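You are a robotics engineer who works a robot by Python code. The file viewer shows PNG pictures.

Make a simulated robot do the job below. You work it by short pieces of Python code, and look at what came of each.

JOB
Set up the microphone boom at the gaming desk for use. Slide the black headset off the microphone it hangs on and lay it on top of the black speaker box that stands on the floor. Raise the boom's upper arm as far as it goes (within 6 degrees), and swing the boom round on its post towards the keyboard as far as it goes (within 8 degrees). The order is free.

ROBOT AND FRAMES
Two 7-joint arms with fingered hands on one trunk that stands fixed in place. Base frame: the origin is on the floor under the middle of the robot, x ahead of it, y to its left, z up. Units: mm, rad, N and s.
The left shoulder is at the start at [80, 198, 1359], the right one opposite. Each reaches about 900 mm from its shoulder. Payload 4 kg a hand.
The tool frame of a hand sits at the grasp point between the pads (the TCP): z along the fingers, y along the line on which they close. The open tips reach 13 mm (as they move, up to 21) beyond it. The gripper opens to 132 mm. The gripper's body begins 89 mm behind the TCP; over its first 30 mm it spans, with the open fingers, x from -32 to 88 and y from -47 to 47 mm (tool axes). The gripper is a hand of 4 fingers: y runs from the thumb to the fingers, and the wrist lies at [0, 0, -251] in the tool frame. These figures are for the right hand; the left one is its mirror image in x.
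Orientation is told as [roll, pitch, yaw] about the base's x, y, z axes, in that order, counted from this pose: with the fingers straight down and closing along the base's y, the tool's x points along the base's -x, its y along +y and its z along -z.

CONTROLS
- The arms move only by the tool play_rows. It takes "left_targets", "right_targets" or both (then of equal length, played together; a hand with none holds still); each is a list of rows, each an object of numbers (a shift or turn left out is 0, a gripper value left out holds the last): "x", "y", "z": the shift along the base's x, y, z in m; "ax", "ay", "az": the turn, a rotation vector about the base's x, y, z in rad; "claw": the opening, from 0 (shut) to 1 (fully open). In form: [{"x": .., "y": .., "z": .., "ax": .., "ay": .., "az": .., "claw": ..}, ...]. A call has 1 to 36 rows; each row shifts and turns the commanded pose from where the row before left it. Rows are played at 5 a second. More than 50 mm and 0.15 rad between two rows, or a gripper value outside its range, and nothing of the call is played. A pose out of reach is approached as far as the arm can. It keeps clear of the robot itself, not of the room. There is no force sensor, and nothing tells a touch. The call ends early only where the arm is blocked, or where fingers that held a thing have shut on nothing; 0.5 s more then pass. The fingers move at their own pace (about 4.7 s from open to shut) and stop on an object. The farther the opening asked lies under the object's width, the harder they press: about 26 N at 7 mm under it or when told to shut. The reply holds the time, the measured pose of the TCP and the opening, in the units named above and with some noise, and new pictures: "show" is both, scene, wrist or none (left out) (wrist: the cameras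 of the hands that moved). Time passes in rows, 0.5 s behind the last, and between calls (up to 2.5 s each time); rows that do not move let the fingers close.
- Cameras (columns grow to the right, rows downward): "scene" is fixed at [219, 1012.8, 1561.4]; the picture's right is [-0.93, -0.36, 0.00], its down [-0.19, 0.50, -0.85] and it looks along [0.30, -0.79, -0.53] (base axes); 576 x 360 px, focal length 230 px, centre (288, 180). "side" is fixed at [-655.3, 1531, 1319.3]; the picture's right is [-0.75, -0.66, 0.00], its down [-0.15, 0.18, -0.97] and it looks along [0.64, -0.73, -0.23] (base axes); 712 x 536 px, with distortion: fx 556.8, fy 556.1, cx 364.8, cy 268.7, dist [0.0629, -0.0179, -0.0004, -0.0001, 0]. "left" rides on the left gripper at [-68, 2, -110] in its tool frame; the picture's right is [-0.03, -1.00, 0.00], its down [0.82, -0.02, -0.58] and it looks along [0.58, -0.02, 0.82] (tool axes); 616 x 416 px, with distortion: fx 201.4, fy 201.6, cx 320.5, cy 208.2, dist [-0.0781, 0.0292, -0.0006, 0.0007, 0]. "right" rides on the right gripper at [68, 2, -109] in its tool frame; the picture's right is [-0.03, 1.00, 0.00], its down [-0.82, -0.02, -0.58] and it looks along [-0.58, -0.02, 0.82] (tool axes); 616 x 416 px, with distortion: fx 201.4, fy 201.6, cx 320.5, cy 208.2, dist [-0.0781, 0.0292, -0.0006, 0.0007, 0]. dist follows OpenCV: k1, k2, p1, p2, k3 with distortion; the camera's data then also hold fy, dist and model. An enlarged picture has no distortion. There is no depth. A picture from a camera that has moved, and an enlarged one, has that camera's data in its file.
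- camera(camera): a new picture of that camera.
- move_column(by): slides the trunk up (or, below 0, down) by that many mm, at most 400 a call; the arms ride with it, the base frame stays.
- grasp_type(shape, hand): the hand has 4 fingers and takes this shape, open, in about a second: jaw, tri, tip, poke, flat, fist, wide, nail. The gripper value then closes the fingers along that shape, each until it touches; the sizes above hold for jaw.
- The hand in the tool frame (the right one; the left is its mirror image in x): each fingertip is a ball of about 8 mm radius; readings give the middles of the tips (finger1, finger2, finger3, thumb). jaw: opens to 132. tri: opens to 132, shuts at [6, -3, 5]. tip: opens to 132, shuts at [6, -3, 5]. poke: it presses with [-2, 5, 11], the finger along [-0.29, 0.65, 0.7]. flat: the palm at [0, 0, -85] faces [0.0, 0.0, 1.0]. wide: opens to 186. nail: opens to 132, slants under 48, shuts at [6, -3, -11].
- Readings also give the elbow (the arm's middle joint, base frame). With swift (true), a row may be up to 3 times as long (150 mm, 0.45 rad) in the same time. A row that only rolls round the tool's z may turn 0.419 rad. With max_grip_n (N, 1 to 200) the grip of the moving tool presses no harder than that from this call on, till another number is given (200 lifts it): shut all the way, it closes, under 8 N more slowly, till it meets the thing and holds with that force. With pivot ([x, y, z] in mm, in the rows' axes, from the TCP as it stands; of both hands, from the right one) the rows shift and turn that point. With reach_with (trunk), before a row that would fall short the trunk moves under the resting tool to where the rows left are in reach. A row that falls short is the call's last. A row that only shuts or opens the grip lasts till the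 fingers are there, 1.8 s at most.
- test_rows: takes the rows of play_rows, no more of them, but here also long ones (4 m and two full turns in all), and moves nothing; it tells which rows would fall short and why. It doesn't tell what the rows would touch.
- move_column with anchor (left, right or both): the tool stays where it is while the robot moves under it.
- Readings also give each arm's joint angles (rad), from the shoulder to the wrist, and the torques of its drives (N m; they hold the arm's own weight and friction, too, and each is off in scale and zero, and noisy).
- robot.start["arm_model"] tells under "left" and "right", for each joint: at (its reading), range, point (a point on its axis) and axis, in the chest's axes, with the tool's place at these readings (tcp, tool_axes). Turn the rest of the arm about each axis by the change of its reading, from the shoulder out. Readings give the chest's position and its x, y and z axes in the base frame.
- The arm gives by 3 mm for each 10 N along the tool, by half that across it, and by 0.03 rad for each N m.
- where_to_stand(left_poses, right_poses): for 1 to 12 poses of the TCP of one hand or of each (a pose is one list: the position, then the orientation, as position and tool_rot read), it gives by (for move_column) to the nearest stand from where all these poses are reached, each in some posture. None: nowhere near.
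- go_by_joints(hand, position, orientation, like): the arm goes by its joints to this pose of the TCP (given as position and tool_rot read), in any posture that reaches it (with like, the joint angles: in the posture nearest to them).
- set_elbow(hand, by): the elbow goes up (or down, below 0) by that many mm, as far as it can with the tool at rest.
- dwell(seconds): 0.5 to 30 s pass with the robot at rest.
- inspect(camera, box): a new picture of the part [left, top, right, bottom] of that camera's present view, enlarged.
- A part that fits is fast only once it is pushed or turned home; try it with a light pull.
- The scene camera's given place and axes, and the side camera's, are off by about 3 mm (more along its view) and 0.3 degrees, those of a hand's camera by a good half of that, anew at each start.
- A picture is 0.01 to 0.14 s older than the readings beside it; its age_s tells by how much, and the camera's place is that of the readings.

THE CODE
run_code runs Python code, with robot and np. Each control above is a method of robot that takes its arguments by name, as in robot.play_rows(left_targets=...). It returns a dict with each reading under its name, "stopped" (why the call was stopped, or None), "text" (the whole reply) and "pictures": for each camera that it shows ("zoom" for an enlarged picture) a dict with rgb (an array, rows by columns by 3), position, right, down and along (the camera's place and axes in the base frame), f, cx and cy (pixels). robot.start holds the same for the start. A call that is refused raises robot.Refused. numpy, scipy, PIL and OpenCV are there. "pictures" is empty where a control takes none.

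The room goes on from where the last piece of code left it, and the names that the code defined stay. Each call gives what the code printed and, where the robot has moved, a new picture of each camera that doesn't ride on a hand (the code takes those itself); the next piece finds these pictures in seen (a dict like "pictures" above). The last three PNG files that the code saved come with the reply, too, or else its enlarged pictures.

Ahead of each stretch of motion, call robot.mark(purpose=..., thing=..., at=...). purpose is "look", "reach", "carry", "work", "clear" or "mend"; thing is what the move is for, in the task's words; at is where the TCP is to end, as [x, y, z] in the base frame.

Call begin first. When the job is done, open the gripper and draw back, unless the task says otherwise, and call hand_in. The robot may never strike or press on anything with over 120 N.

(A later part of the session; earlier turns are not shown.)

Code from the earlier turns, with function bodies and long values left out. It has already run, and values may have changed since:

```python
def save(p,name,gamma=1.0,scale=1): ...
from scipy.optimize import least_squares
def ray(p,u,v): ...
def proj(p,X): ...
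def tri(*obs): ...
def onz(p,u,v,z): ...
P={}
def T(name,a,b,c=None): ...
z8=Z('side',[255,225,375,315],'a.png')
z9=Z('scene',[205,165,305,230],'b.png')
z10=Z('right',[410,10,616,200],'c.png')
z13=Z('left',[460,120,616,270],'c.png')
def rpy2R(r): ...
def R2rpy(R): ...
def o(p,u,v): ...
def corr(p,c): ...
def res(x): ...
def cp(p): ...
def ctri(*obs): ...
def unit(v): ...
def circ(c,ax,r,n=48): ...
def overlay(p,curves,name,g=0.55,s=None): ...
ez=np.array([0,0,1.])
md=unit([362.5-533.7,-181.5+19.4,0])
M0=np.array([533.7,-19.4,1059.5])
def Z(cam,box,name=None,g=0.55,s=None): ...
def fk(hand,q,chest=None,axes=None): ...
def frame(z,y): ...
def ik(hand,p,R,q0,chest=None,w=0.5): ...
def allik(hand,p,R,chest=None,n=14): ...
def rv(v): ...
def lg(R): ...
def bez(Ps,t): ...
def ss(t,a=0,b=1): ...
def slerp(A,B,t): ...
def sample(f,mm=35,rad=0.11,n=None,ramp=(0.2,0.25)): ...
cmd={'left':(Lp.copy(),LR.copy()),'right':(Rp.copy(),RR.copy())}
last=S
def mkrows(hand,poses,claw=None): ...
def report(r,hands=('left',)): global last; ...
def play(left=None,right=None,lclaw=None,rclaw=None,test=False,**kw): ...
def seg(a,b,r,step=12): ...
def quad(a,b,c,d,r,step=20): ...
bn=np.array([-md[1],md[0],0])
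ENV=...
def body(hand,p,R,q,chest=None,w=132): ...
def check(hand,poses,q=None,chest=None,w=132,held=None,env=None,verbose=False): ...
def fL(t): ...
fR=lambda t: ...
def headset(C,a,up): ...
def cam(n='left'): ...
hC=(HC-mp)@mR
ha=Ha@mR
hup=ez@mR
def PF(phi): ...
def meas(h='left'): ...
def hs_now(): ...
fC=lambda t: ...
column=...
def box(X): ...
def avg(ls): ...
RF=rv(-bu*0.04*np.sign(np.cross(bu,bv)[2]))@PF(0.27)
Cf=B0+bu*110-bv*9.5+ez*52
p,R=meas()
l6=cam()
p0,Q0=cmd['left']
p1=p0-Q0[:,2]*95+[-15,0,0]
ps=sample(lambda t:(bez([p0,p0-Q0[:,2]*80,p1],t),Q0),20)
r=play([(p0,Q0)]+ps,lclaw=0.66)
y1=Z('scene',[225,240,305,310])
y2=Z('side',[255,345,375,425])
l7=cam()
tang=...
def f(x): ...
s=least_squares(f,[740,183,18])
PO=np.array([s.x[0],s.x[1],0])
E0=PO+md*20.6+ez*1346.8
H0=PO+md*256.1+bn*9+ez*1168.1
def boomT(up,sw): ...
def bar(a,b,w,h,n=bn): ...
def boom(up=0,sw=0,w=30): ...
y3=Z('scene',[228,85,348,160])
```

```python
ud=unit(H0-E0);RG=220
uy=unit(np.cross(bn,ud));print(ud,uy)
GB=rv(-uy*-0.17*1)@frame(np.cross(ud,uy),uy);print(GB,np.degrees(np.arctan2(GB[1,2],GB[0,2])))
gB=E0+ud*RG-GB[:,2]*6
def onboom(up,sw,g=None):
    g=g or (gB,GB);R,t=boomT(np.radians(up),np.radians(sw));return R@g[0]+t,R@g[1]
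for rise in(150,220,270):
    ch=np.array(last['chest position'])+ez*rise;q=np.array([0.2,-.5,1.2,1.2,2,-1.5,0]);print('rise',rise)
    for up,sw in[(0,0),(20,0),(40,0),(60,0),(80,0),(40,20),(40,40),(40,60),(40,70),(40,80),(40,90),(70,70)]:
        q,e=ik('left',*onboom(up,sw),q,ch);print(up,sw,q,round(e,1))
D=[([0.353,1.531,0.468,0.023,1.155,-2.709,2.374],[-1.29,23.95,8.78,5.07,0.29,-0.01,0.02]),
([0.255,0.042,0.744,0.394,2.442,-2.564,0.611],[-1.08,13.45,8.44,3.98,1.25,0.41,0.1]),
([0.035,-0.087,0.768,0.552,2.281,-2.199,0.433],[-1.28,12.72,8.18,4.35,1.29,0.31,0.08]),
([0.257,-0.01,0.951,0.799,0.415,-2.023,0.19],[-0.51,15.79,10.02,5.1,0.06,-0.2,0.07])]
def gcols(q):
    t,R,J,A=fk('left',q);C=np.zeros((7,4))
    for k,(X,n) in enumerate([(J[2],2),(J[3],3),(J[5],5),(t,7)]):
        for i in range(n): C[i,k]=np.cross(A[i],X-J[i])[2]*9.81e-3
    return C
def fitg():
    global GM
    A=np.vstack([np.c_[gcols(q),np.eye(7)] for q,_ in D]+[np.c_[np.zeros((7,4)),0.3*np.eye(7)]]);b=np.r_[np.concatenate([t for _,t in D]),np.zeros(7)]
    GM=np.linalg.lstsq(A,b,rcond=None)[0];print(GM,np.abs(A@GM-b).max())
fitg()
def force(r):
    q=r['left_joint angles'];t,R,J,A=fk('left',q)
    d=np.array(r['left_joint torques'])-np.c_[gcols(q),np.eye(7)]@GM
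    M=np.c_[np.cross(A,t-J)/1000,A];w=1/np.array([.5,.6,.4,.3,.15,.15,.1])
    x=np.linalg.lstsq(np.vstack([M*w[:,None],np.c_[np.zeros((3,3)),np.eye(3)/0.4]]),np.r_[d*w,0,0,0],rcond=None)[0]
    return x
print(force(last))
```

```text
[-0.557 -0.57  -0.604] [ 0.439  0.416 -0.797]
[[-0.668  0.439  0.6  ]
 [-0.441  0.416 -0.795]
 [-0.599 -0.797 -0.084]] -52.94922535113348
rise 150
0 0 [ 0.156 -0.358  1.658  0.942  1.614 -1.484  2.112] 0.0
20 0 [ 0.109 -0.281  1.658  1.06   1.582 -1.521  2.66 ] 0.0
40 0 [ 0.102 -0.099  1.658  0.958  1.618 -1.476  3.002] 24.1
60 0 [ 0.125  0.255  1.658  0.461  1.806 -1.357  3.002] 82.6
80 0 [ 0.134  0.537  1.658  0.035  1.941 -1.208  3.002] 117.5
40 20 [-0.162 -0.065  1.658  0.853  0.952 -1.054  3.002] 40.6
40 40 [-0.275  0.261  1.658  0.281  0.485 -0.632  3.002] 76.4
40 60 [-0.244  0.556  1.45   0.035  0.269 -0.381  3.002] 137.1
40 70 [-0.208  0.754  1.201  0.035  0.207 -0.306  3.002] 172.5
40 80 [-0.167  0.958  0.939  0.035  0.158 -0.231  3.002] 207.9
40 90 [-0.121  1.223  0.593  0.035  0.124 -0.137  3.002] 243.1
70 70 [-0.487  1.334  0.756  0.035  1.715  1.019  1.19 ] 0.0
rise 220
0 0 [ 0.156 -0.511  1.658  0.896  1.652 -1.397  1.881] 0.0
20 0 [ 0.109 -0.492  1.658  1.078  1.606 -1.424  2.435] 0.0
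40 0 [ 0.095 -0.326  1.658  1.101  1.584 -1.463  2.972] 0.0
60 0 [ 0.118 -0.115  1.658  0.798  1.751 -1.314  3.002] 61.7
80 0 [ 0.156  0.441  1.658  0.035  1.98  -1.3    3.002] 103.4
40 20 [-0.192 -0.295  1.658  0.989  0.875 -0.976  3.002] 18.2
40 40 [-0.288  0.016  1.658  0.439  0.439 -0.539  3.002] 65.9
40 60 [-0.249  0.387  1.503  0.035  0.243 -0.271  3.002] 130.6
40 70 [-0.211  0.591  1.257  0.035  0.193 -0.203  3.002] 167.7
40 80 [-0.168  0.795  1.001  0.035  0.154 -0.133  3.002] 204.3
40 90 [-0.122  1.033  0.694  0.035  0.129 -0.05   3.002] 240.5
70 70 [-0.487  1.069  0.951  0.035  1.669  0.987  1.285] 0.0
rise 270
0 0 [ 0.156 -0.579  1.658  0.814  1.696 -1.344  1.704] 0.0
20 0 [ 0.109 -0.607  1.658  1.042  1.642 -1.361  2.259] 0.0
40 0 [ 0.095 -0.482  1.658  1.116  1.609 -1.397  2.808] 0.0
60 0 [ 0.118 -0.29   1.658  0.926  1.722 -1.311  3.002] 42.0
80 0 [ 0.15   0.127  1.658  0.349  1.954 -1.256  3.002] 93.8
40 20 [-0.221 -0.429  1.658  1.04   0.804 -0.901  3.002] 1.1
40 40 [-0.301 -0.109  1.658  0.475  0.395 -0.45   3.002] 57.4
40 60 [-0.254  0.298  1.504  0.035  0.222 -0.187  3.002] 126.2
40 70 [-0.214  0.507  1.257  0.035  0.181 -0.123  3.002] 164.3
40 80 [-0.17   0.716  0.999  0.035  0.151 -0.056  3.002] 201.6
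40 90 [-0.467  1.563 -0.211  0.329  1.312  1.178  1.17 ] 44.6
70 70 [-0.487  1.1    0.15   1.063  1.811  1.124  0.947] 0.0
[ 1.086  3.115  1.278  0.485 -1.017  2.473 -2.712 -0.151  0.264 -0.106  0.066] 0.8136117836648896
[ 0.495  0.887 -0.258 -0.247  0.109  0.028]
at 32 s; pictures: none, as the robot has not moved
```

```python
import time
t0=time.time()
for rise in(150,270):
  ch=np.array(last['chest position'])+ez*rise
  for roll in(0,1):
    for br in(-1,1):
        GG=GB@rv([0,0,np.pi*roll])
        sols=[ik('left',gB,GG,np.array([0.15,-.5,1.6,.9,1.7 if br<0 else 2.6,br*1.4,j7]),ch,0.05) for j7 in(-2,0,2)]
        q,e=min(sols,key=lambda s:s[1]);print('rise',rise,'roll',roll,'br',br,q,round(e,1))
        if e>2: continue
        for up,sw in[(20,0),(40,0),(40,15),(40,30),(40,45),(40,60),(40,70),(40,80)]:
            q,e=ik('left',*onboom(up,sw,(gB,GG)),q,ch);print('   ',up,sw,q,round(e,1))
print(time.time()-t0)
```

```text
rise 150 roll 0 br -1 [ 0.156 -0.358  1.658  0.942  1.614 -1.484  2.112] 0.0
    20 0 [ 0.109 -0.281  1.658  1.06   1.582 -1.521  2.66 ] 0.0
    40 0 [ 0.102 -0.099  1.658  0.958  1.618 -1.476  3.002] 24.1
    40 15 [-0.106 -0.098  1.658  0.922  1.104 -1.159  3.002] 34.7
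    40 30 [-0.239  0.054  1.658  0.634  0.691 -0.847  3.002] 56.3
    40 45 [-0.281  0.411  1.658  0.035  0.396 -0.51   3.002] 87.2
    40 60 [-0.244  0.556  1.45   0.035  0.269 -0.382  3.002] 137.1
    40 70 [-0.208  0.754  1.201  0.035  0.207 -0.306  3.002] 172.5
    40 80 [-0.167  0.958  0.939  0.035  0.158 -0.231  3.002] 207.9
rise 150 roll 0 br 1 [-0.084  0.835 -0.211  2.466  2.862  2.328 -1.584] 112.8
rise 150 roll 1 br -1 [ 0.156 -0.268  1.482  1.104  1.607 -1.522 -0.942] 0.0
    20 0 [ 0.109 -0.281  1.658  1.06   1.582 -1.521 -0.482] 0.0
    40 0 [ 0.095 -0.069  1.658  1.011  1.571 -1.553  0.024] 0.0
    40 15 [-0.148 -0.037  1.615  1.034  0.98  -1.316  0.123] 0.0
    40 30 [-0.347  0.149  1.478  0.933  0.412 -1.154  0.31 ] 0.0
    40 45 [-0.465  0.441  1.232  0.783 -0.092 -1.069  0.574] 0.0
    40 60 [-0.513  0.809  0.877  0.609 -0.531 -1.056  0.909] 0.0
    40 70 [-0.517  1.133  0.541  0.461 -0.795 -1.085  1.188] 0.0
    40 80 [-0.502  1.745 -0.211  0.329 -1.067 -1.121  1.572] 9.4
rise 150 roll 1 br 1 [ 0.156 -0.358  1.658  0.942  1.614 -1.484 -1.029] 0.0
    20 0 [ 0.109 -0.281  1.658  1.06   1.582 -1.521 -0.482] 0.0
    40 0 [ 0.095 -0.069  1.658  1.011  1.571 -1.553  0.024] 0.0
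    40 15 [-0.148 -0.037  1.615  1.034  0.98  -1.316  0.123] 0.0
    40 30 [-0.347  0.149  1.478  0.933  0.412 -1.154  0.31 ] 0.0
    40 45 [-0.465  0.441  1.232  0.783 -0.092 -1.069  0.574] 0.0
    40 60 [-0.513  0.809  0.877  0.609 -0.531 -1.056  0.909] 0.0
    40 70 [-0.517  1.133  0.541  0.461 -0.795 -1.085  1.188] 0.0
    40 80 [-0.502  1.745 -0.211  0.329 -1.067 -1.121  1.572] 9.4
rise 270 roll 0 br -1 [ 0.156 -0.521  1.523  0.95   1.677 -1.364  1.773] 0.0
    20 0 [ 0.109 -0.607  1.658  1.042  1.642 -1.361  2.259] 0.0
    40 0 [ 0.095 -0.482  1.658  1.116  1.609 -1.397  2.808] 0.0
    40 15 [-0.148 -0.466  1.65   1.107  1.014 -1.011  2.927] 0.0
    40 30 [-0.284 -0.304  1.658  0.801  0.565 -0.659  3.002] 27.6
    40 45 [-0.299  0.024  1.658  0.263  0.325 -0.342  3.002] 72.9
    40 60 [-0.254  0.298  1.504  0.035  0.222 -0.187  3.002] 126.2
    40 70 [-0.214  0.507  1.257  0.035  0.181 -0.123  3.002] 164.3
    40 80 [-0.17   0.716  0.999  0.035  0.151 -0.056  3.002] 201.6
rise 270 roll 0 br 1 [-0.162  0.543 -0.211  2.504  2.862  2.069 -1.551] 144.1
rise 270 roll 1 br -1 [ 0.156 -0.58   1.658  0.814  1.696 -1.344 -1.438] 0.0
    20 0 [ 0.109 -0.607  1.658  1.043  1.642 -1.361 -0.883] 0.0
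    40 0 [ 0.095 -0.482  1.658  1.117  1.609 -1.397 -0.333] 0.0
    40 15 [-0.148 -0.466  1.65   1.107  1.014 -1.011 -0.215] 0.0
    40 30 [-0.347 -0.245  1.546  0.963  0.337 -0.803  0.16 ] 0.0
    40 45 [-0.465  0.119  1.269  0.834 -0.261 -0.815  0.632] 0.0
    40 60 [-0.513  0.532  0.906  0.673 -0.7   -0.915  1.057] 0.0
    40 70 [-0.517  0.859  0.595  0.523 -0.934 -1.007  1.347] 0.0
    40 80 [-0.505  1.56  -0.208  0.329 -1.199 -1.114  1.791] 1.1
rise 270 roll 1 br 1 [ 0.156 -0.58   1.658  0.814  1.696 -1.344 -1.438] 0.0
    20 0 [ 0.109 -0.607  1.658  1.043  1.642 -1.361 -0.883] 0.0
    40 0 [ 0.095 -0.482  1.658  1.117  1.609 -1.397 -0.333] 0.0
    40 15 [-0.148 -0.466  1.65   1.107  1.014 -1.011 -0.215] 0.0
    40 30 [-0.347 -0.245  1.546  0.963  0.337 -0.803  0.16 ] 0.0
    40 45 [-0.465  0.119  1.269  0.834 -0.261 -0.815  0.632] 0.0
    40 60 [-0.513  0.532  0.906  0.673 -0.7   -0.915  1.057] 0.0
    40 70 [-0.517  0.859  0.595  0.523 -0.934 -1.007  1.347] 0.0
    40 80 [-0.505  1.56  -0.208  0.329 -1.199 -1.114  1.791] 1.1
1.8841376304626465
at 32 s; pictures: none, as the robot has not moved
```

```python
GB=GB@rv([0,0,np.pi]);RISE=180
ENV['post']=np.vstack([seg(PO+ez*780,E0,22),seg(E0-bn*28,E0+bn*28,26)])
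ENV['upper']=np.vstack([seg(E0,H0,19),seg(H0,M0,14)])
ch=np.array(last['chest position'])
p0,Q0=cmd['left']
for d in(0,60,120,180): check('left',[(p0+ez*d,Q0)],chest=ch+ez*d,w=85)
p0=p0+ez*RISE;preB=gB-GB[:,2]*60
fB=lambda t:(bez([p0,p0+[0,-20,200],preB-GB[:,2]*130-ez*30,preB],t),slerp(Q0,GB,ss(t,0,1.0)*0.5+0.5*ss(t,0,0.9)))
pb=sample(fB,36,0.11)
check('left',pb,chest=ch+ez*RISE,w=80,verbose=True)
check('left',[(gB,GB)],q=[0.156,-0.358,1.658,0.942,1.614,-1.484,-1.029],chest=ch+ez*RISE,w=66)
```

```text
left 1 ik err 0.0 max dq 0.05 {'post': (170, 0), 'upper': (320, 0), 'mic': (308, 0), 'monitor': (240, 0), 'desk': (120, 0), 'chair': (489, 0), 'shelf': (578, 0)} q [ 0.261  0.041  0.913  0.768  0.398 -1.996  0.174]
left 1 ik err 0.0 max dq 0.05 {'post': (169, 0), 'upper': (292, 0), 'mic': (280, 0), 'monitor': (196, 0), 'desk': (117, 0), 'chair': (497, 0), 'shelf': (537, 0)} q [ 0.261  0.041  0.913  0.768  0.398 -1.996  0.174]
left 1 ik err 0.0 max dq 0.05 {'post': (169, 0), 'upper': (272, 0), 'mic': (260, 0), 'monitor': (160, 0), 'desk': (131, 0), 'chair': (510, 0), 'shelf': (499, 0)} q [ 0.261  0.041  0.913  0.768  0.398 -1.996  0.174]
left 1 ik err 0.0 max dq 0.05 {'post': (168, 0), 'upper': (254, 0), 'mic': (250, 0), 'monitor': (135, 0), 'desk': (138, 0), 'chair': (529, 0), 'shelf': (465, 0)} q [ 0.261  0.041  0.913  0.768  0.398 -1.996  0.174]
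0 [537. 385. 808.] [ 0.26   0.038  0.923  0.77   0.404 -2.007  0.179] 0.0
1 [537. 384. 818.] [ 0.259  0.028  0.949  0.777  0.422 -2.038  0.19 ] 0.0
2 [536. 382. 834.] [ 0.257  0.007  0.995  0.793  0.453 -2.084  0.202] 0.0
3 [536. 377. 856.] [ 0.257 -0.032  1.06   0.825  0.498 -2.138  0.207] 0.0
4 [534. 371. 882.] [ 0.261 -0.091  1.141  0.878  0.56  -2.19   0.199] 0.0
5 [533. 362. 911.] [ 0.27  -0.164  1.225  0.95   0.634 -2.229  0.171] 0.0
6 [531. 353. 937.] [ 0.284 -0.236  1.295  1.028  0.711 -2.25   0.132] 0.0
7 [529. 343. 960.] [ 0.304 -0.301  1.348  1.105  0.788 -2.256  0.086] 0.0
8 [527. 333. 982.] [ 0.328 -0.358  1.389  1.178  0.868 -2.253  0.036] 0.0
9 [ 525.  324. 1001.] [ 0.356 -0.408  1.418  1.246  0.951 -2.242 -0.017] 0.0
10 [ 524.  313. 1020.] [ 0.387 -0.449  1.438  1.307  1.036 -2.226 -0.073] 0.0
11 [ 522.  303. 1037.] [ 0.42  -0.482  1.449  1.36   1.125 -2.206 -0.13 ] 0.0
12 [ 521.  292. 1054.] [ 0.453 -0.508  1.454  1.404  1.215 -2.183 -0.189] 0.0
13 [ 520.  282. 1070.] [ 0.486 -0.525  1.452  1.44   1.306 -2.157 -0.248] 0.0
14 [ 519.  270. 1086.] [ 0.515 -0.535  1.446  1.467  1.397 -2.129 -0.309] 0.0
15 [ 519.  259. 1101.] [ 0.54  -0.537  1.435  1.486  1.485 -2.099 -0.37 ] 0.0
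16 [ 518.  246. 1116.] [ 0.559 -0.533  1.42   1.497  1.57  -2.068 -0.432] 0.0
17 [ 519.  234. 1130.] [ 0.57  -0.522  1.403  1.501  1.65  -2.034 -0.495] 0.0
18 [ 519.  220. 1145.] [ 0.572 -0.504  1.382  1.5    1.723 -1.998 -0.559] 0.0
19 [ 521.  205. 1159.] [ 0.563 -0.481  1.359  1.492  1.788 -1.959 -0.625] 0.0
20 [ 524.  188. 1173.] [ 0.541 -0.451  1.335  1.48   1.841 -1.915 -0.692] 0.0
21 [ 528.  170. 1187.] [ 0.507 -0.417  1.312  1.464  1.877 -1.868 -0.755] 0.0
22 [ 533.  152. 1199.] [ 0.463 -0.382  1.293  1.447  1.887 -1.819 -0.806] 0.0
23 [ 541.  134. 1208.] [ 0.413 -0.35   1.281  1.432  1.868 -1.771 -0.838] 0.0
24 [ 548.  120. 1214.] [ 0.368 -0.324  1.274  1.418  1.833 -1.73  -0.852] 0.0
25 [ 555.  109. 1218.] [ 0.335 -0.305  1.27   1.406  1.802 -1.701 -0.86 ] 0.0
26 [ 559.  103. 1219.] [ 0.314 -0.292  1.267  1.398  1.781 -1.684 -0.864] 0.0
27 [ 561.  101. 1219.] [ 0.308 -0.288  1.266  1.395  1.773 -1.678 -0.865] 0.0
left 28 ik err 0.0 max dq 0.09 {'post': (107, 27), 'upper': (45, 27), 'mic': (137, 27), 'monitor': (133, 1), 'desk': (140, 0), 'chair': (523, 27), 'shelf': (391, 20)} q [ 0.308 -0.288  1.266  1.395  1.773 -1.678 -0.865]
left 1 ik err 0.0 max dq 0.07 {'post': (107, 0), 'upper': (12, 0), 'mic': (117, 0), 'monitor': (221, 0), 'desk': (385, 0), 'chair': (481, 0), 'shelf': (464, 0)} q [ 0.156 -0.41   1.615  0.973  1.624 -1.454 -1.104]
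at 32 s; pictures: none, as the robot has not moved
```

```python
robot.mark(purpose='reach',thing="boom's upper arm",at=gB.round().tolist())
r=column(RISE)
D.append((r['left_joint angles'],r['left_joint torques']))
t_=play(pb,lclaw=0.52,test=True)
if 'every row is in reach' in t_['text']:
    r=play(pb,lclaw=0.52)
    D.append((r['left_joint angles'],r['left_joint torques']))
    l8=avg([cam() for i in range(4)]);overlay(l8,boom(),'a.png')
```

```text
trunk 180.0 [-679.0, 161.0]
t 35.0 stopped None chest [1.8, -1.0, 1268.6]
left [532.3 381.8 805.7] err [-4.461 -3.641  1.064] rot err [-0.004  0.003 -0.001] w 84.6
  q [0.257, -0.017, 0.965, 0.792, 0.417, -2.026, 0.192] tau [-1.05, 14.78, 10.38, 5.38, 0.09, -0.15, 0.02] elbow [231.1, 236.8, 1033.3]
right [ 229.4 -601.7  920.6] err [-0.6 -1.7  0.6] rot err [-0.001 -0.001  0.003] w 131.9
  q [1.229, -0.408, 1.134, 1.454, 2.313, 2.306, 0.7] tau [0.15, 9.69, 11.64, 5.56, 0.05, 0.05, -0.17] elbow [105.0, -264.2, 1017.2]
every row is in reach
left fingertips at the last pose, as now bent (base frame): [[524.0, 65.0, 1250.0], [548.0, 80.0, 1272.0], [593.0, 123.0, 1190.0], [569.0, 107.0, 1169.0]]
t 41.1 stopped None chest [2.1, -1.5, 1266.1]
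left [ 557.    96.6 1220.2] err [-3.663 -4.833  0.775] rot err [-0.005  0.006  0.001] w 67.9
  q [0.297, -0.339, 1.314, 1.414, 1.761, -1.674, -0.841] tau [-1.56, 11.23, 9.2, 4.41, 0.92, 0.88, 0.04] elbow [178.3, 227.5, 1039.4]
at 41 s; pictures: scene, side, a.png
```

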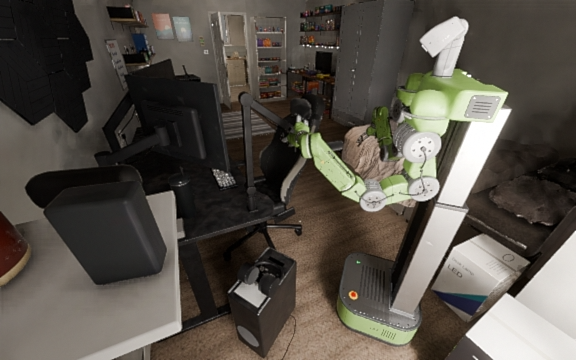

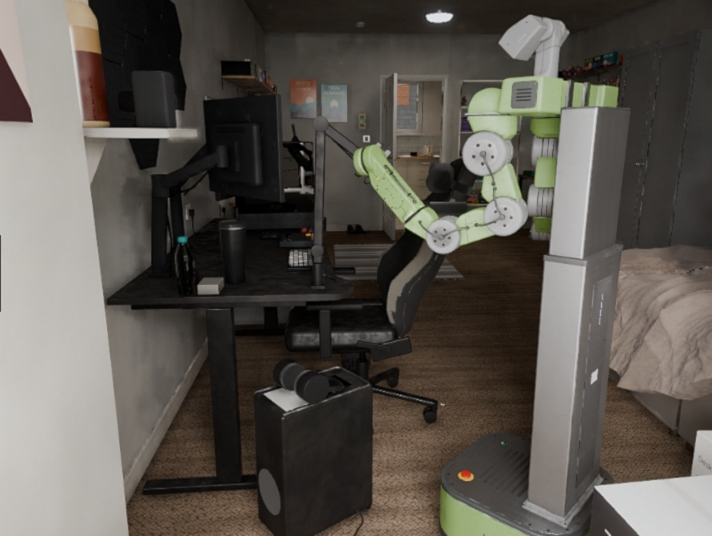

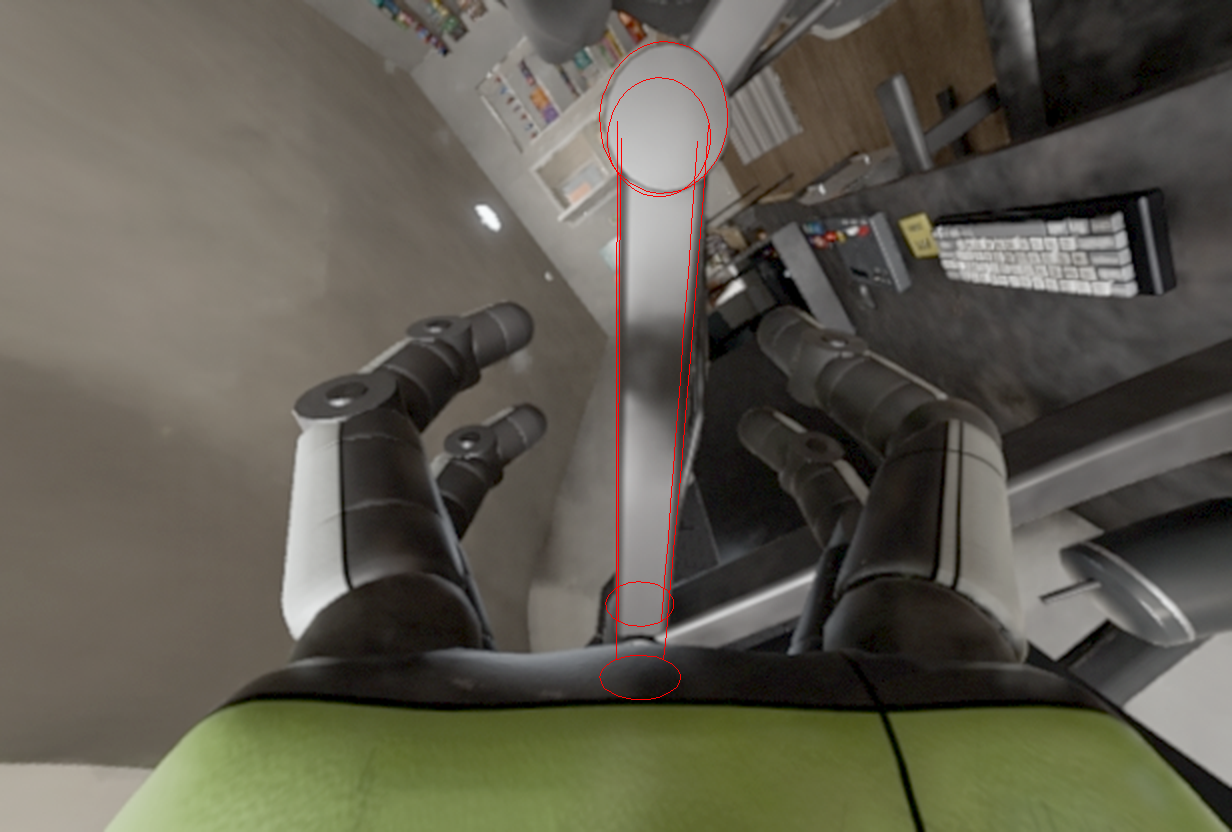

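```python
cmd['left']=(cmd['left'][0]+[-3.8,-4.3,0.9],rv([-0.004,0.004,0.001])@cmd['left'][1])
p0,Q0=cmd['left']
ps=sample(lambda t:(p0+(gB-p0)*t,slerp(Q0,GB,t)),16)
r=play(ps+[ps[-1]]*2,lclaw=[0.52]*(len(ps)-2)+[0.46,0.42,0.1,0.1])
print(r['left_fingertips']);fitg();print('F',force(r))
l9=cam();overlay(l9,boom(),'a.png')
```

```text
t 43.6 stopped None chest [2.9, -0.6, 1266.7]
left [ 599.5   52.  1213.4] err [ 2.814 -1.717 -0.98 ] rot err [ 0.003  0.001 -0.002] w 29.7
  q [0.152, -0.216, 1.251, 1.316, 1.6, -1.538, -0.906] tau [-1.59, 13.52, 10.93, 6.0, 1.74, 1.3, 0.05] elbow [207.9, 216.8, 1048.7]
[[-18.4, 20.6, 3.6], [18.0, 20.6, 3.8], [18.3, -22.0, 5.0], [-18.1, -22.8, 5.2]]
[ 1.251  2.953  1.325  0.463 -1.112  2.506 -2.591 -0.186  0.284 -0.089  0.054] 0.7771776285419748
F [-2.816 -0.257  1.894 -0.132 -0.106  0.093]
at 44 s; pictures: scene, side, a.png
```

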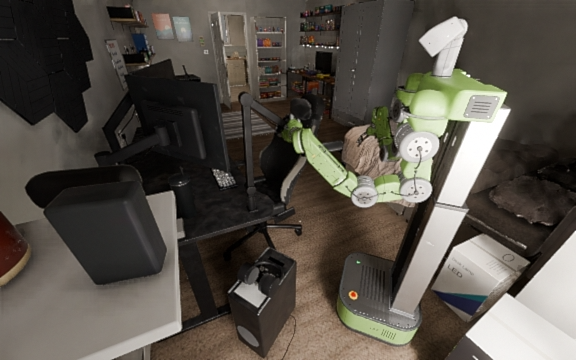

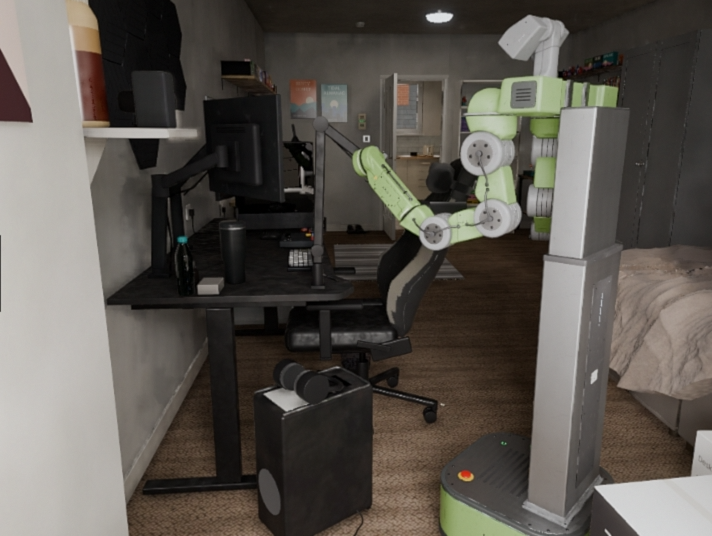

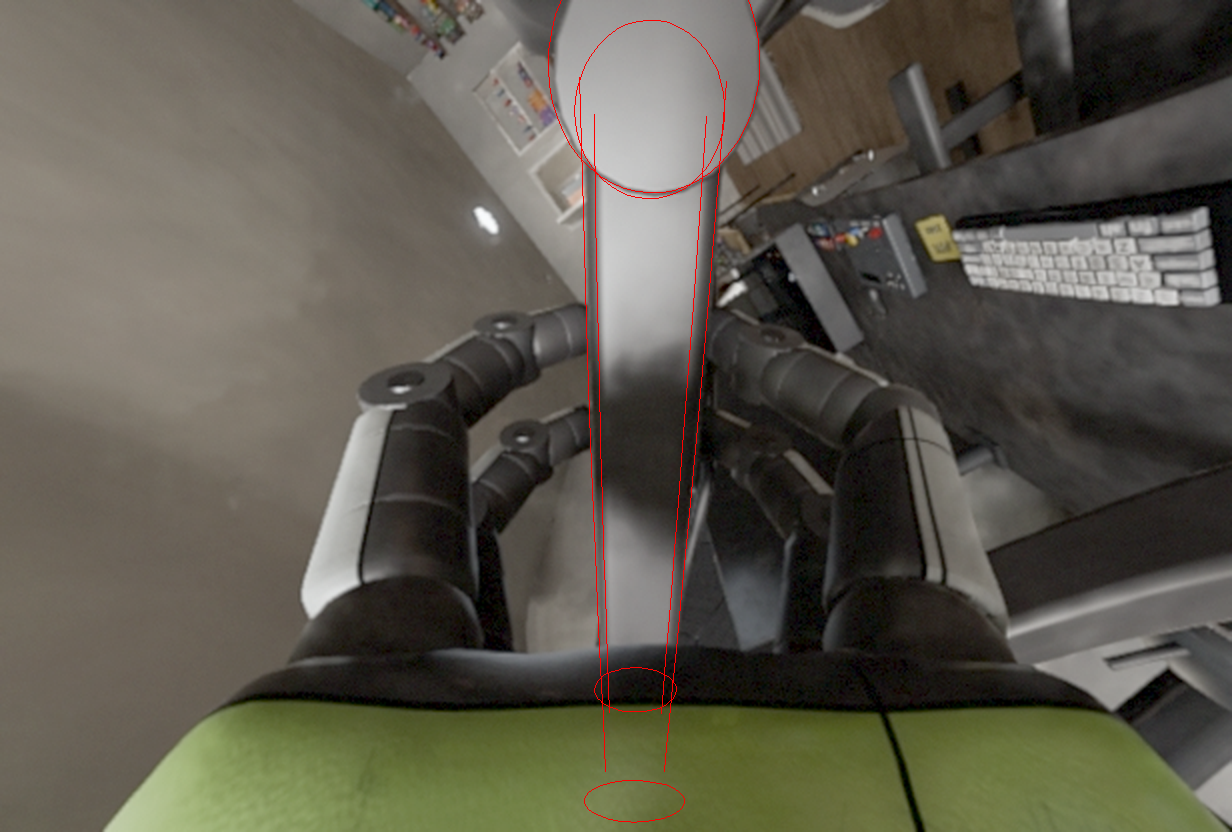

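```python
UP=0.;SW=0.;LOG=[]
def go(up,sw,step=2.0):
    global UP,SW,last
    n=max(1,int(np.ceil(max(abs(up-UP),abs(sw-SW))/step-1e-6)))
    ps=[onboom(UP+(up-UP)*k/n,SW+(sw-SW)*k/n) for k in range(1,n+1)]
    r=robot.play_rows(left_targets=mkrows('left',ps));cmd['left']=ps[-1];UP,SW=up,sw;last=r
    p,R=meas();F=force(r);Ft=F[:3]@R;e=(p-ps[-1][0])@R;tips=np.array(r['left_fingertips'])
    print(f"t{r['time']} up {up} sw {sw} F(tool)",Ft.round(1),'M',(F[3:]@R).round(2),'err',e.round(1),'rot',(lg(R@ps[-1][1].T)@R).round(3),'w',r['left_gripper_width'],'tips y,z',tips[:,1].mean().round(1),tips[:,2].mean().round(1),r['stopped'])
    LOG.append((up,sw,Ft,e,r));return r,Ft,e
robot.mark(purpose='work',thing="boom's upper arm",at=onboom(30,0)[0].round().tolist())
go(10,0)
overlay(Z('side',[290,70,530,250]),boom(np.radians(UP)),'a.png');overlay(cam(),boom(np.radians(UP)),'b.png');overlay(Z('scene',[228,75,378,170]),boom(np.radians(UP)),'c.png')
```

```text
t45.0 up 10 sw 0 F(tool) [-0.9 25.6 -4. ] M [-0.37 -0.82 -0.81] err [  0.5 -16.4   3. ] rot [ 0.035 -0.005  0.018] w 34.0 tips y,z -5.2 4.5 None
at 45 s; pictures: scene, side, a.png, b.png, c.png
```

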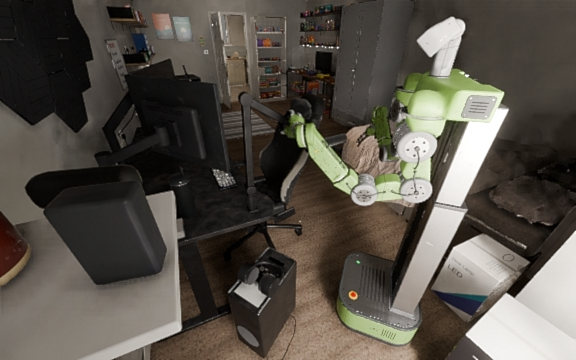

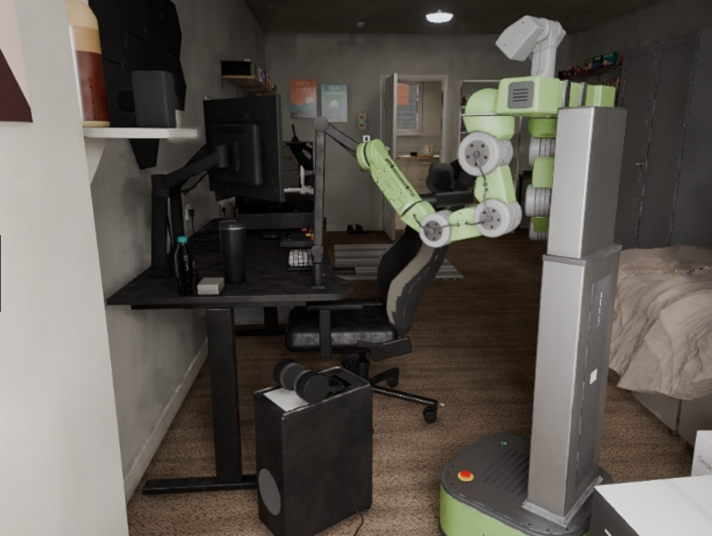

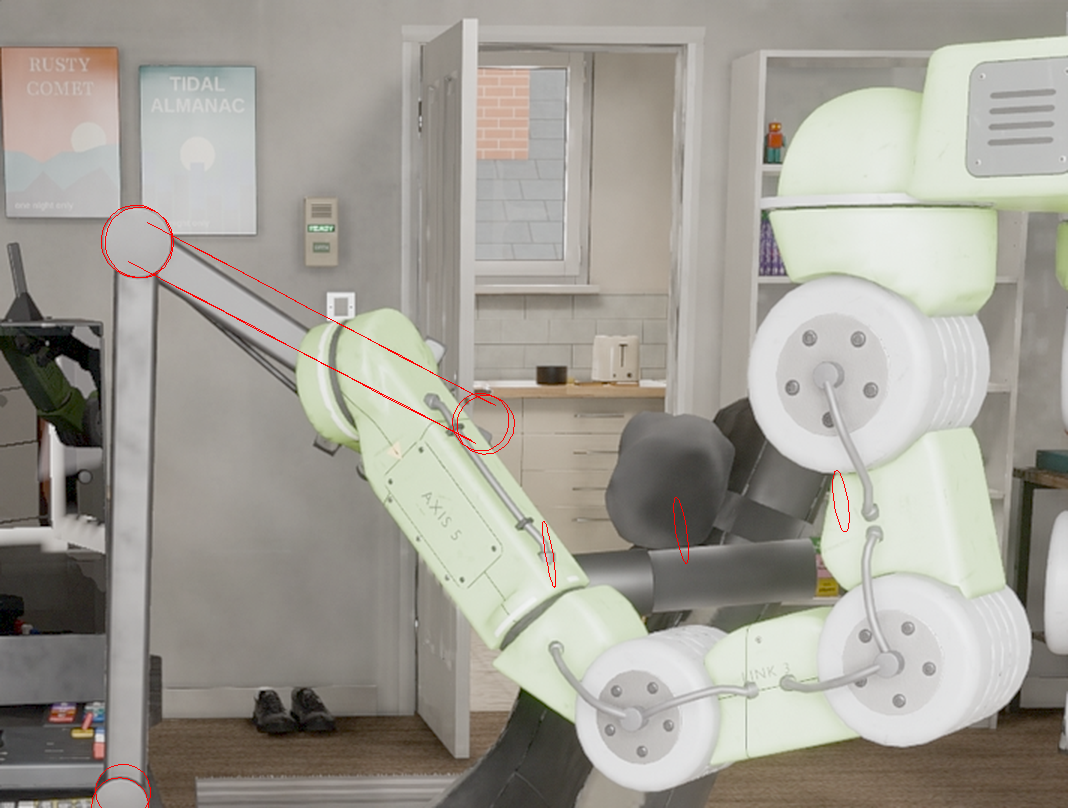

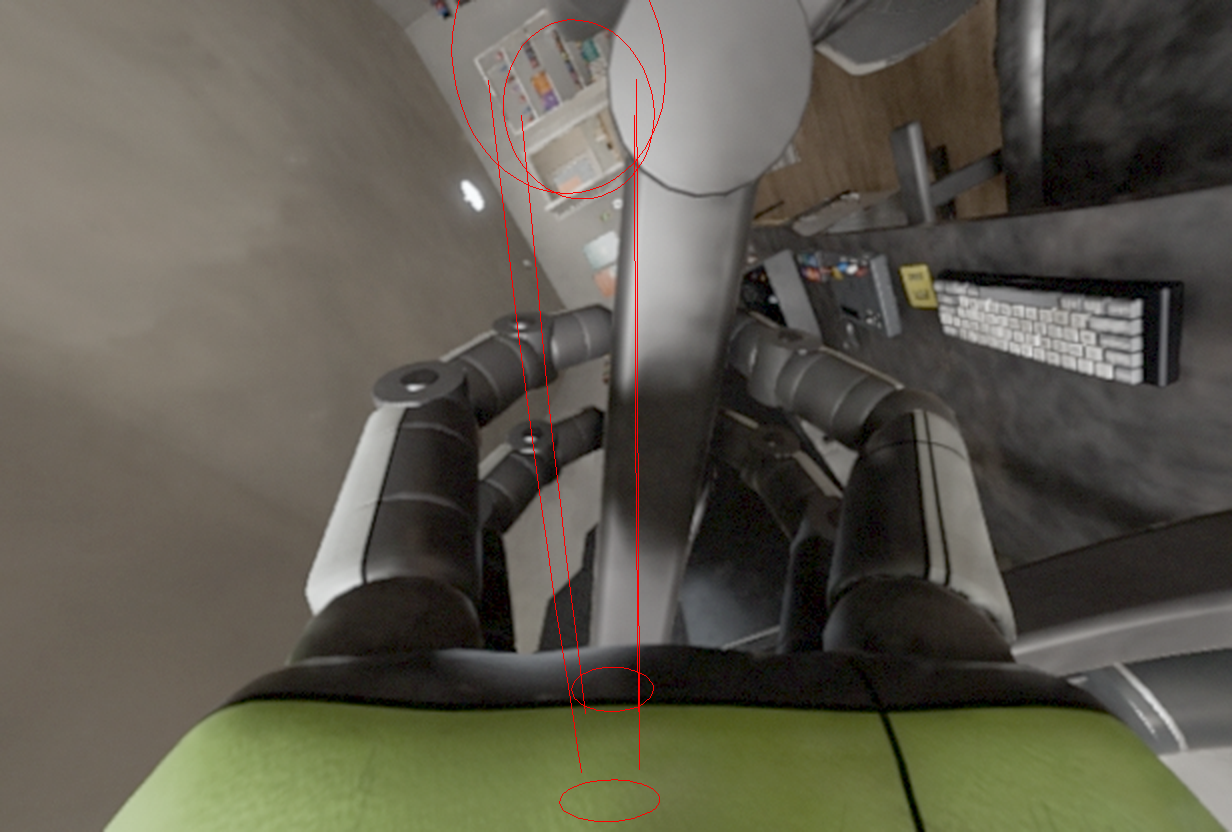

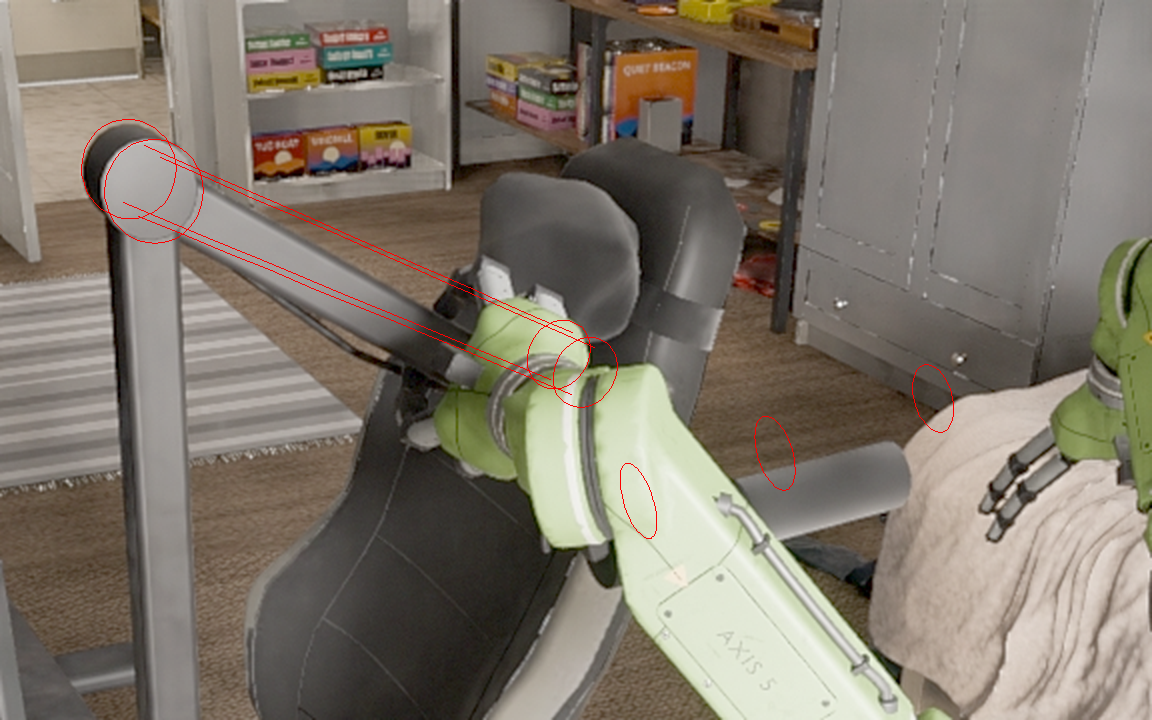

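```python
print(last['left_fingertips'])
def actual():
    p,R=meas();tips=np.array(last['left_fingertips']);X=p+R@[0,tips[:,1].mean(),6]
    g=E0+ud*RG
    s=least_squares(lambda x:onboom(x[0],x[1],(g,GB))[0]-X,[UP,SW]);return s.x
ST=np.array([10.,0,0,0])  # up, swing, lead up (mm), lead swing (mm)
def pose(st):
    p,R=onboom(st[0],st[1]);Rb,_=boomT(np.radians(st[0]),np.radians(st[1]))
    return p-Rb@uy*st[2]+Rb@bn*st[3],R
def go(st,n=3):
    global ST,UP,SW,last
    st=np.array(st,float);ps=[pose(ST+(st-ST)*k/n) for k in range(1,n+1)]
    r=robot.play_rows(left_targets=mkrows('left',ps));cmd['left']=ps[-1];ST=st;UP,SW=st[:2];last=r
    p,R=meas();F=force(r);Ft=F[:3]@R;e=(p-ps[-1][0])@R;tips=np.array(r['left_fingertips']);a=actual()
    print(f"t{r['time']}",st,'act',a.round(1),"F",Ft.round(1),'M',(F[3:]@R).round(2),'err',e.round(1),'w',r['left_gripper_width'],'tips y',tips[:,1],r['stopped'])
    LOG.append((st,a,Ft,e,r));return r,Ft,a
a0=actual();print(a0)
u=3.5
for i in range(4):
    u+=6
    r,Ft,a=go([u,0,25,0])
    if r['stopped'] or a[0]-a0[0]<3.5 or Ft[1]>38 or r['left_gripper_width']>40: break
    a0=a
def look(a):
    b=boom(*np.radians(a));overlay(Z('side',[290,40,530,220]),b,'a.png');overlay(cam(),b,'b.png');overlay(Z('scene',[215,55,385,160]),b,'c.png')
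look(a)
```

```text
[[-18.0, 14.9, 4.0], [18.3, 17.6, 4.7], [18.7, -25.4, 4.7], [-17.9, -28.0, 4.7]]
[4.305 0.657]
t46.1 [ 9.5  0.  25.   0. ] act [8.8 0.8] F [-0.  28.5 -5.8] M [-0.63 -0.5  -0.12] err [  1.2 -20.8   3.8] w 34.5 tips y [ 14.9  15.  -27.7 -28. ] None
t47.0 [15.5  0.  25.   0. ] act [14.9  1.2] F [-0.2 29.3 -4.3] M [-0.37 -0.51 -0.11] err [  0.4 -19.9   6. ] w 34.5 tips y [ 14.3  15.  -27.7 -29.2] None
t48.0 [21.5  0.  25.   0. ] act [23.4  0.8] F [ 8.  33.  -3.7] M [-0.18 -0.63  0.4 ] err [ 0.9 -9.8  4. ] w 34.9 tips y [ 14.3  13.1 -29.6 -28.9] None
t49.1 [27.5  0.  25.   0. ] act [30.7  0.8] F [ 2.6 32.  -3.7] M [-0.23 -0.57  0.48] err [ 1.5 -4.2  3.4] w 35.1 tips y [ 14.3  13.1 -31.5 -28.9] None
at 49 s; pictures: scene, side, a.png, b.png, c.png
```

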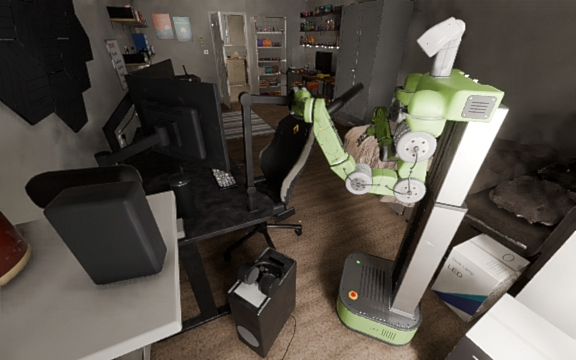

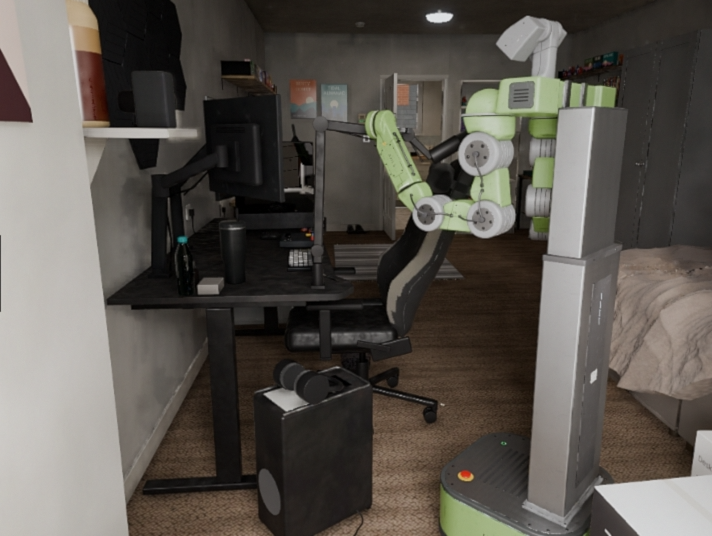

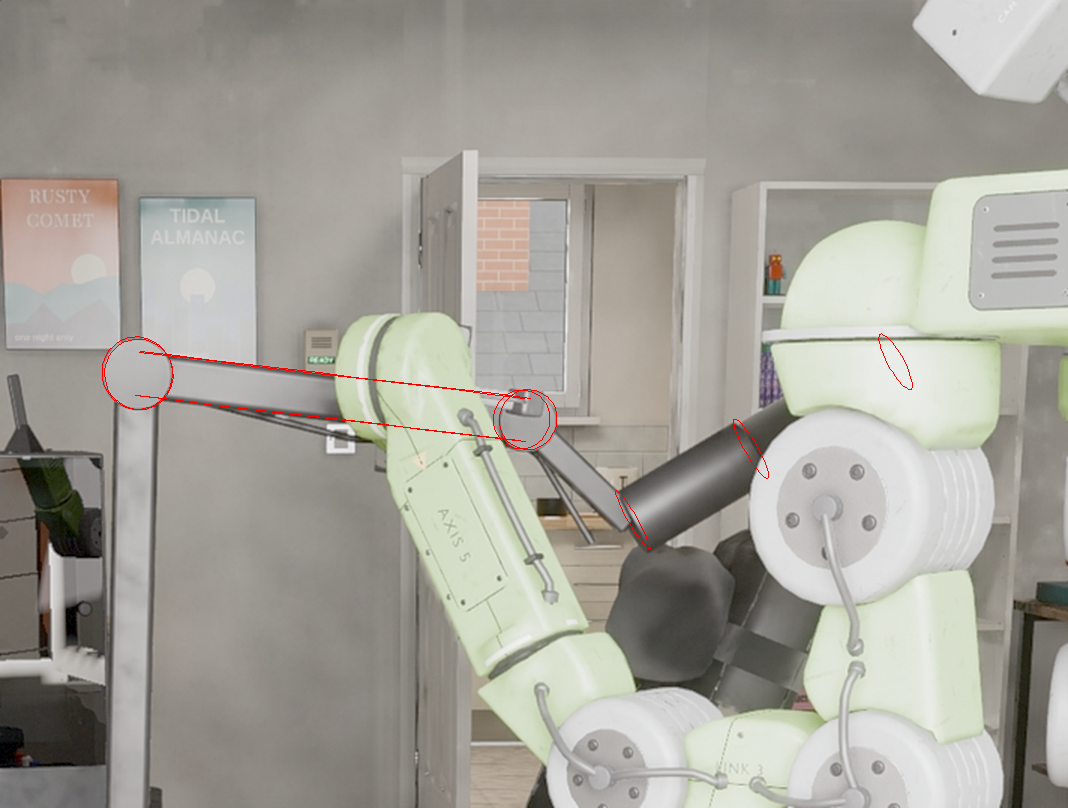

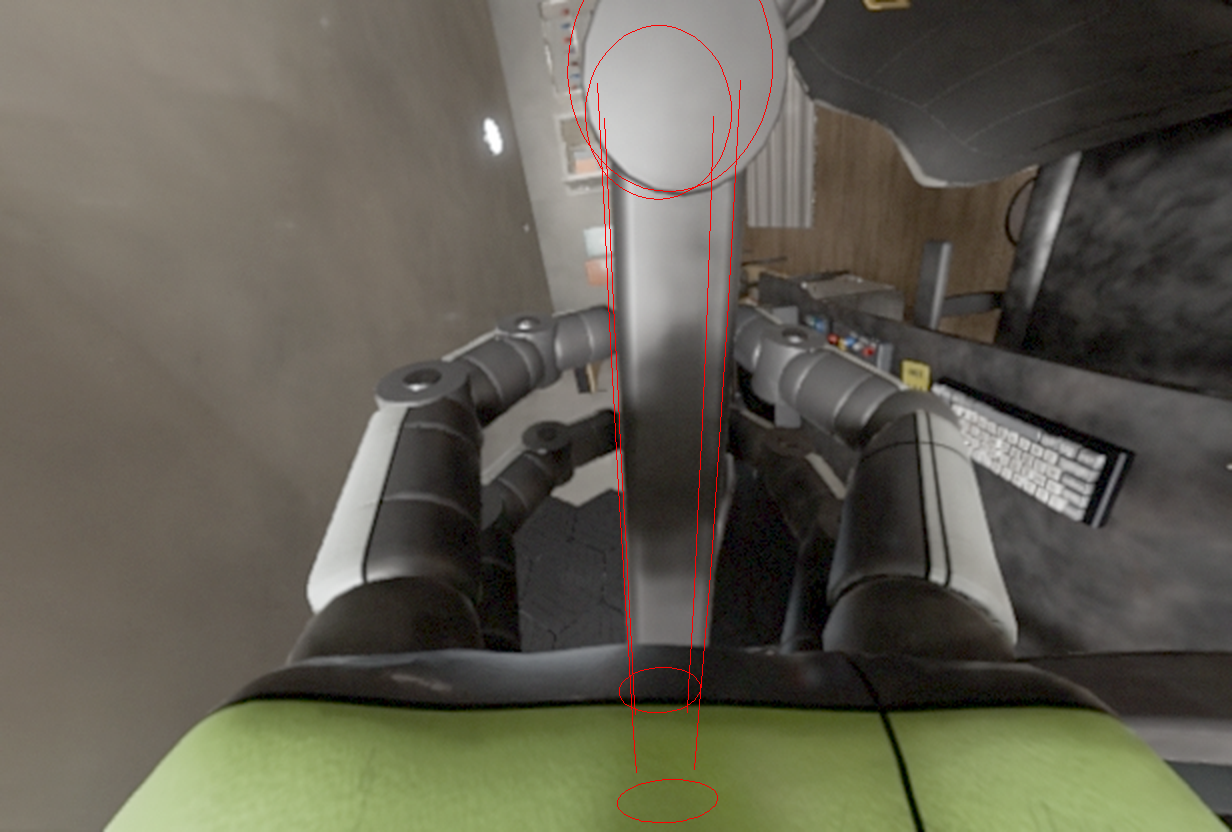

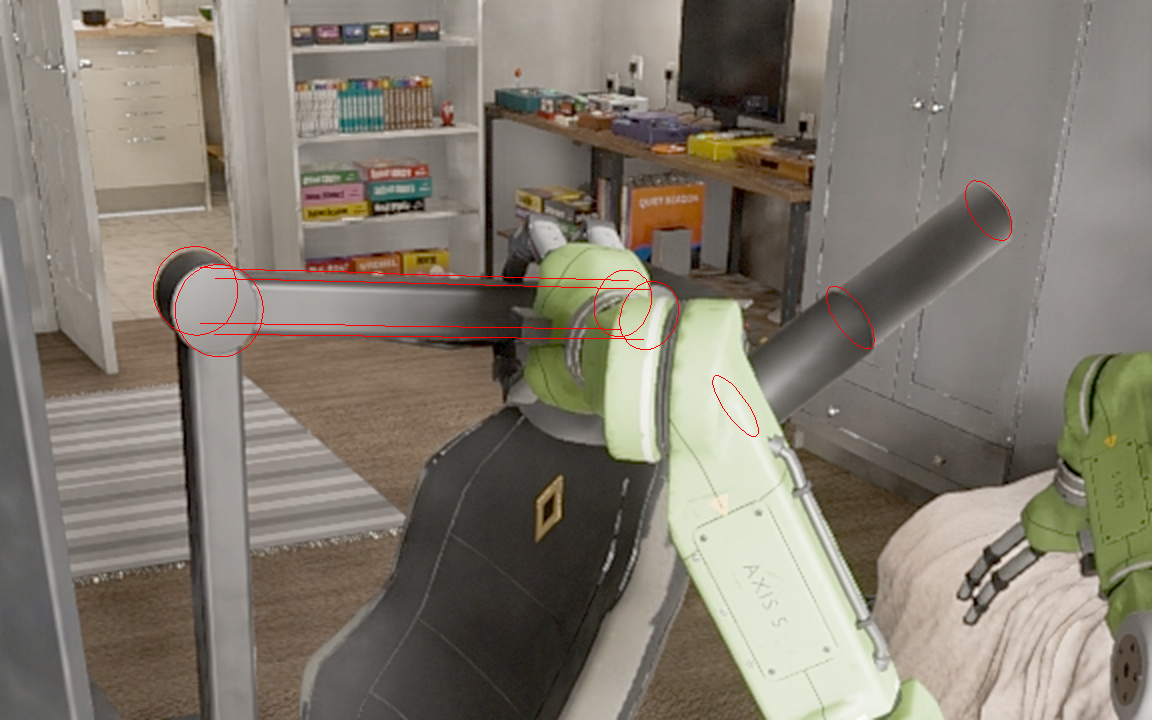

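```python
for l in LOG: print(l[-1]['chest position'],l[-1]['trunk travel left (down, up)'],l[-1]['left_joint angles'],l[-1]['left_joint torques'])
a0=a;u=30.5
for i in range(5):
    u+=4
    r,Ft,a=go([u,0,13.5,0],2)
    if r['stopped'] or a[0]-a0[0]<2.6 or Ft[1]>40 or r['left_gripper_width']>40: break
    a0=a
look(a)
```

```text
[9.2, 0.8, 1265.2] [-679.0, 161.0] [0.129, -0.251, 1.333, 1.326, 1.569, -1.557, -0.684] [-6.34, 23.26, 22.3, 13.2, 7.74, 5.2, 0.9]
[9.5, 1.0, 1267.1] [-679.0, 161.0] [0.11, -0.253, 1.375, 1.337, 1.545, -1.574, -0.607] [-6.03, 25.04, 24.66, 15.35, 7.96, 6.25, 0.15]
[7.7, 0.7, 1265.4] [-679.0, 161.0] [0.098, -0.243, 1.429, 1.312, 1.546, -1.585, -0.461] [-5.36, 25.97, 25.28, 15.19, 7.38, 6.72, 0.14]
[6.9, -0.9, 1266.0] [-679.0, 161.0] [0.091, -0.202, 1.491, 1.262, 1.555, -1.599, -0.304] [-1.3, 29.83, 26.99, 15.29, 5.68, 8.01, -0.39]
[7.6, -2.0, 1264.8] [-679.0, 161.0] [0.086, -0.136, 1.499, 1.25, 1.553, -1.614, -0.136] [-1.73, 29.32, 25.86, 14.67, 5.38, 7.76, -0.48]
t49.9 [34.5  0.  13.5  0. ] act [34.8  0.8] F [-0.1 30.4 -3.3] M [-0.08 -0.44 -0.09] err [ 2.1 -3.7  3.5] w 35.2 tips y [ 13.1  13.1 -29.3 -30.2] None
t51.0 [38.5  0.  13.5  0. ] act [39.   1.3] F [ 0.  31.2 -1.8] M [-0.   -0.64  0.04] err [ 2.2 -2.9  5.2] w 35.4 tips y [ 13.1  13.1 -29.3 -30.2] None
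t51.9 [42.5  0.  13.5  0. ] act [39.7  1.3] F [ 4.6 50.5  1.5] M [ 0.21 -0.65 -0.22] err [  2.1 -10.    6. ] w 40.7 tips y [  7.    9.3 -35.5 -35.9] None
at 52 s; pictures: scene, side, a.png, b.png, c.png
```

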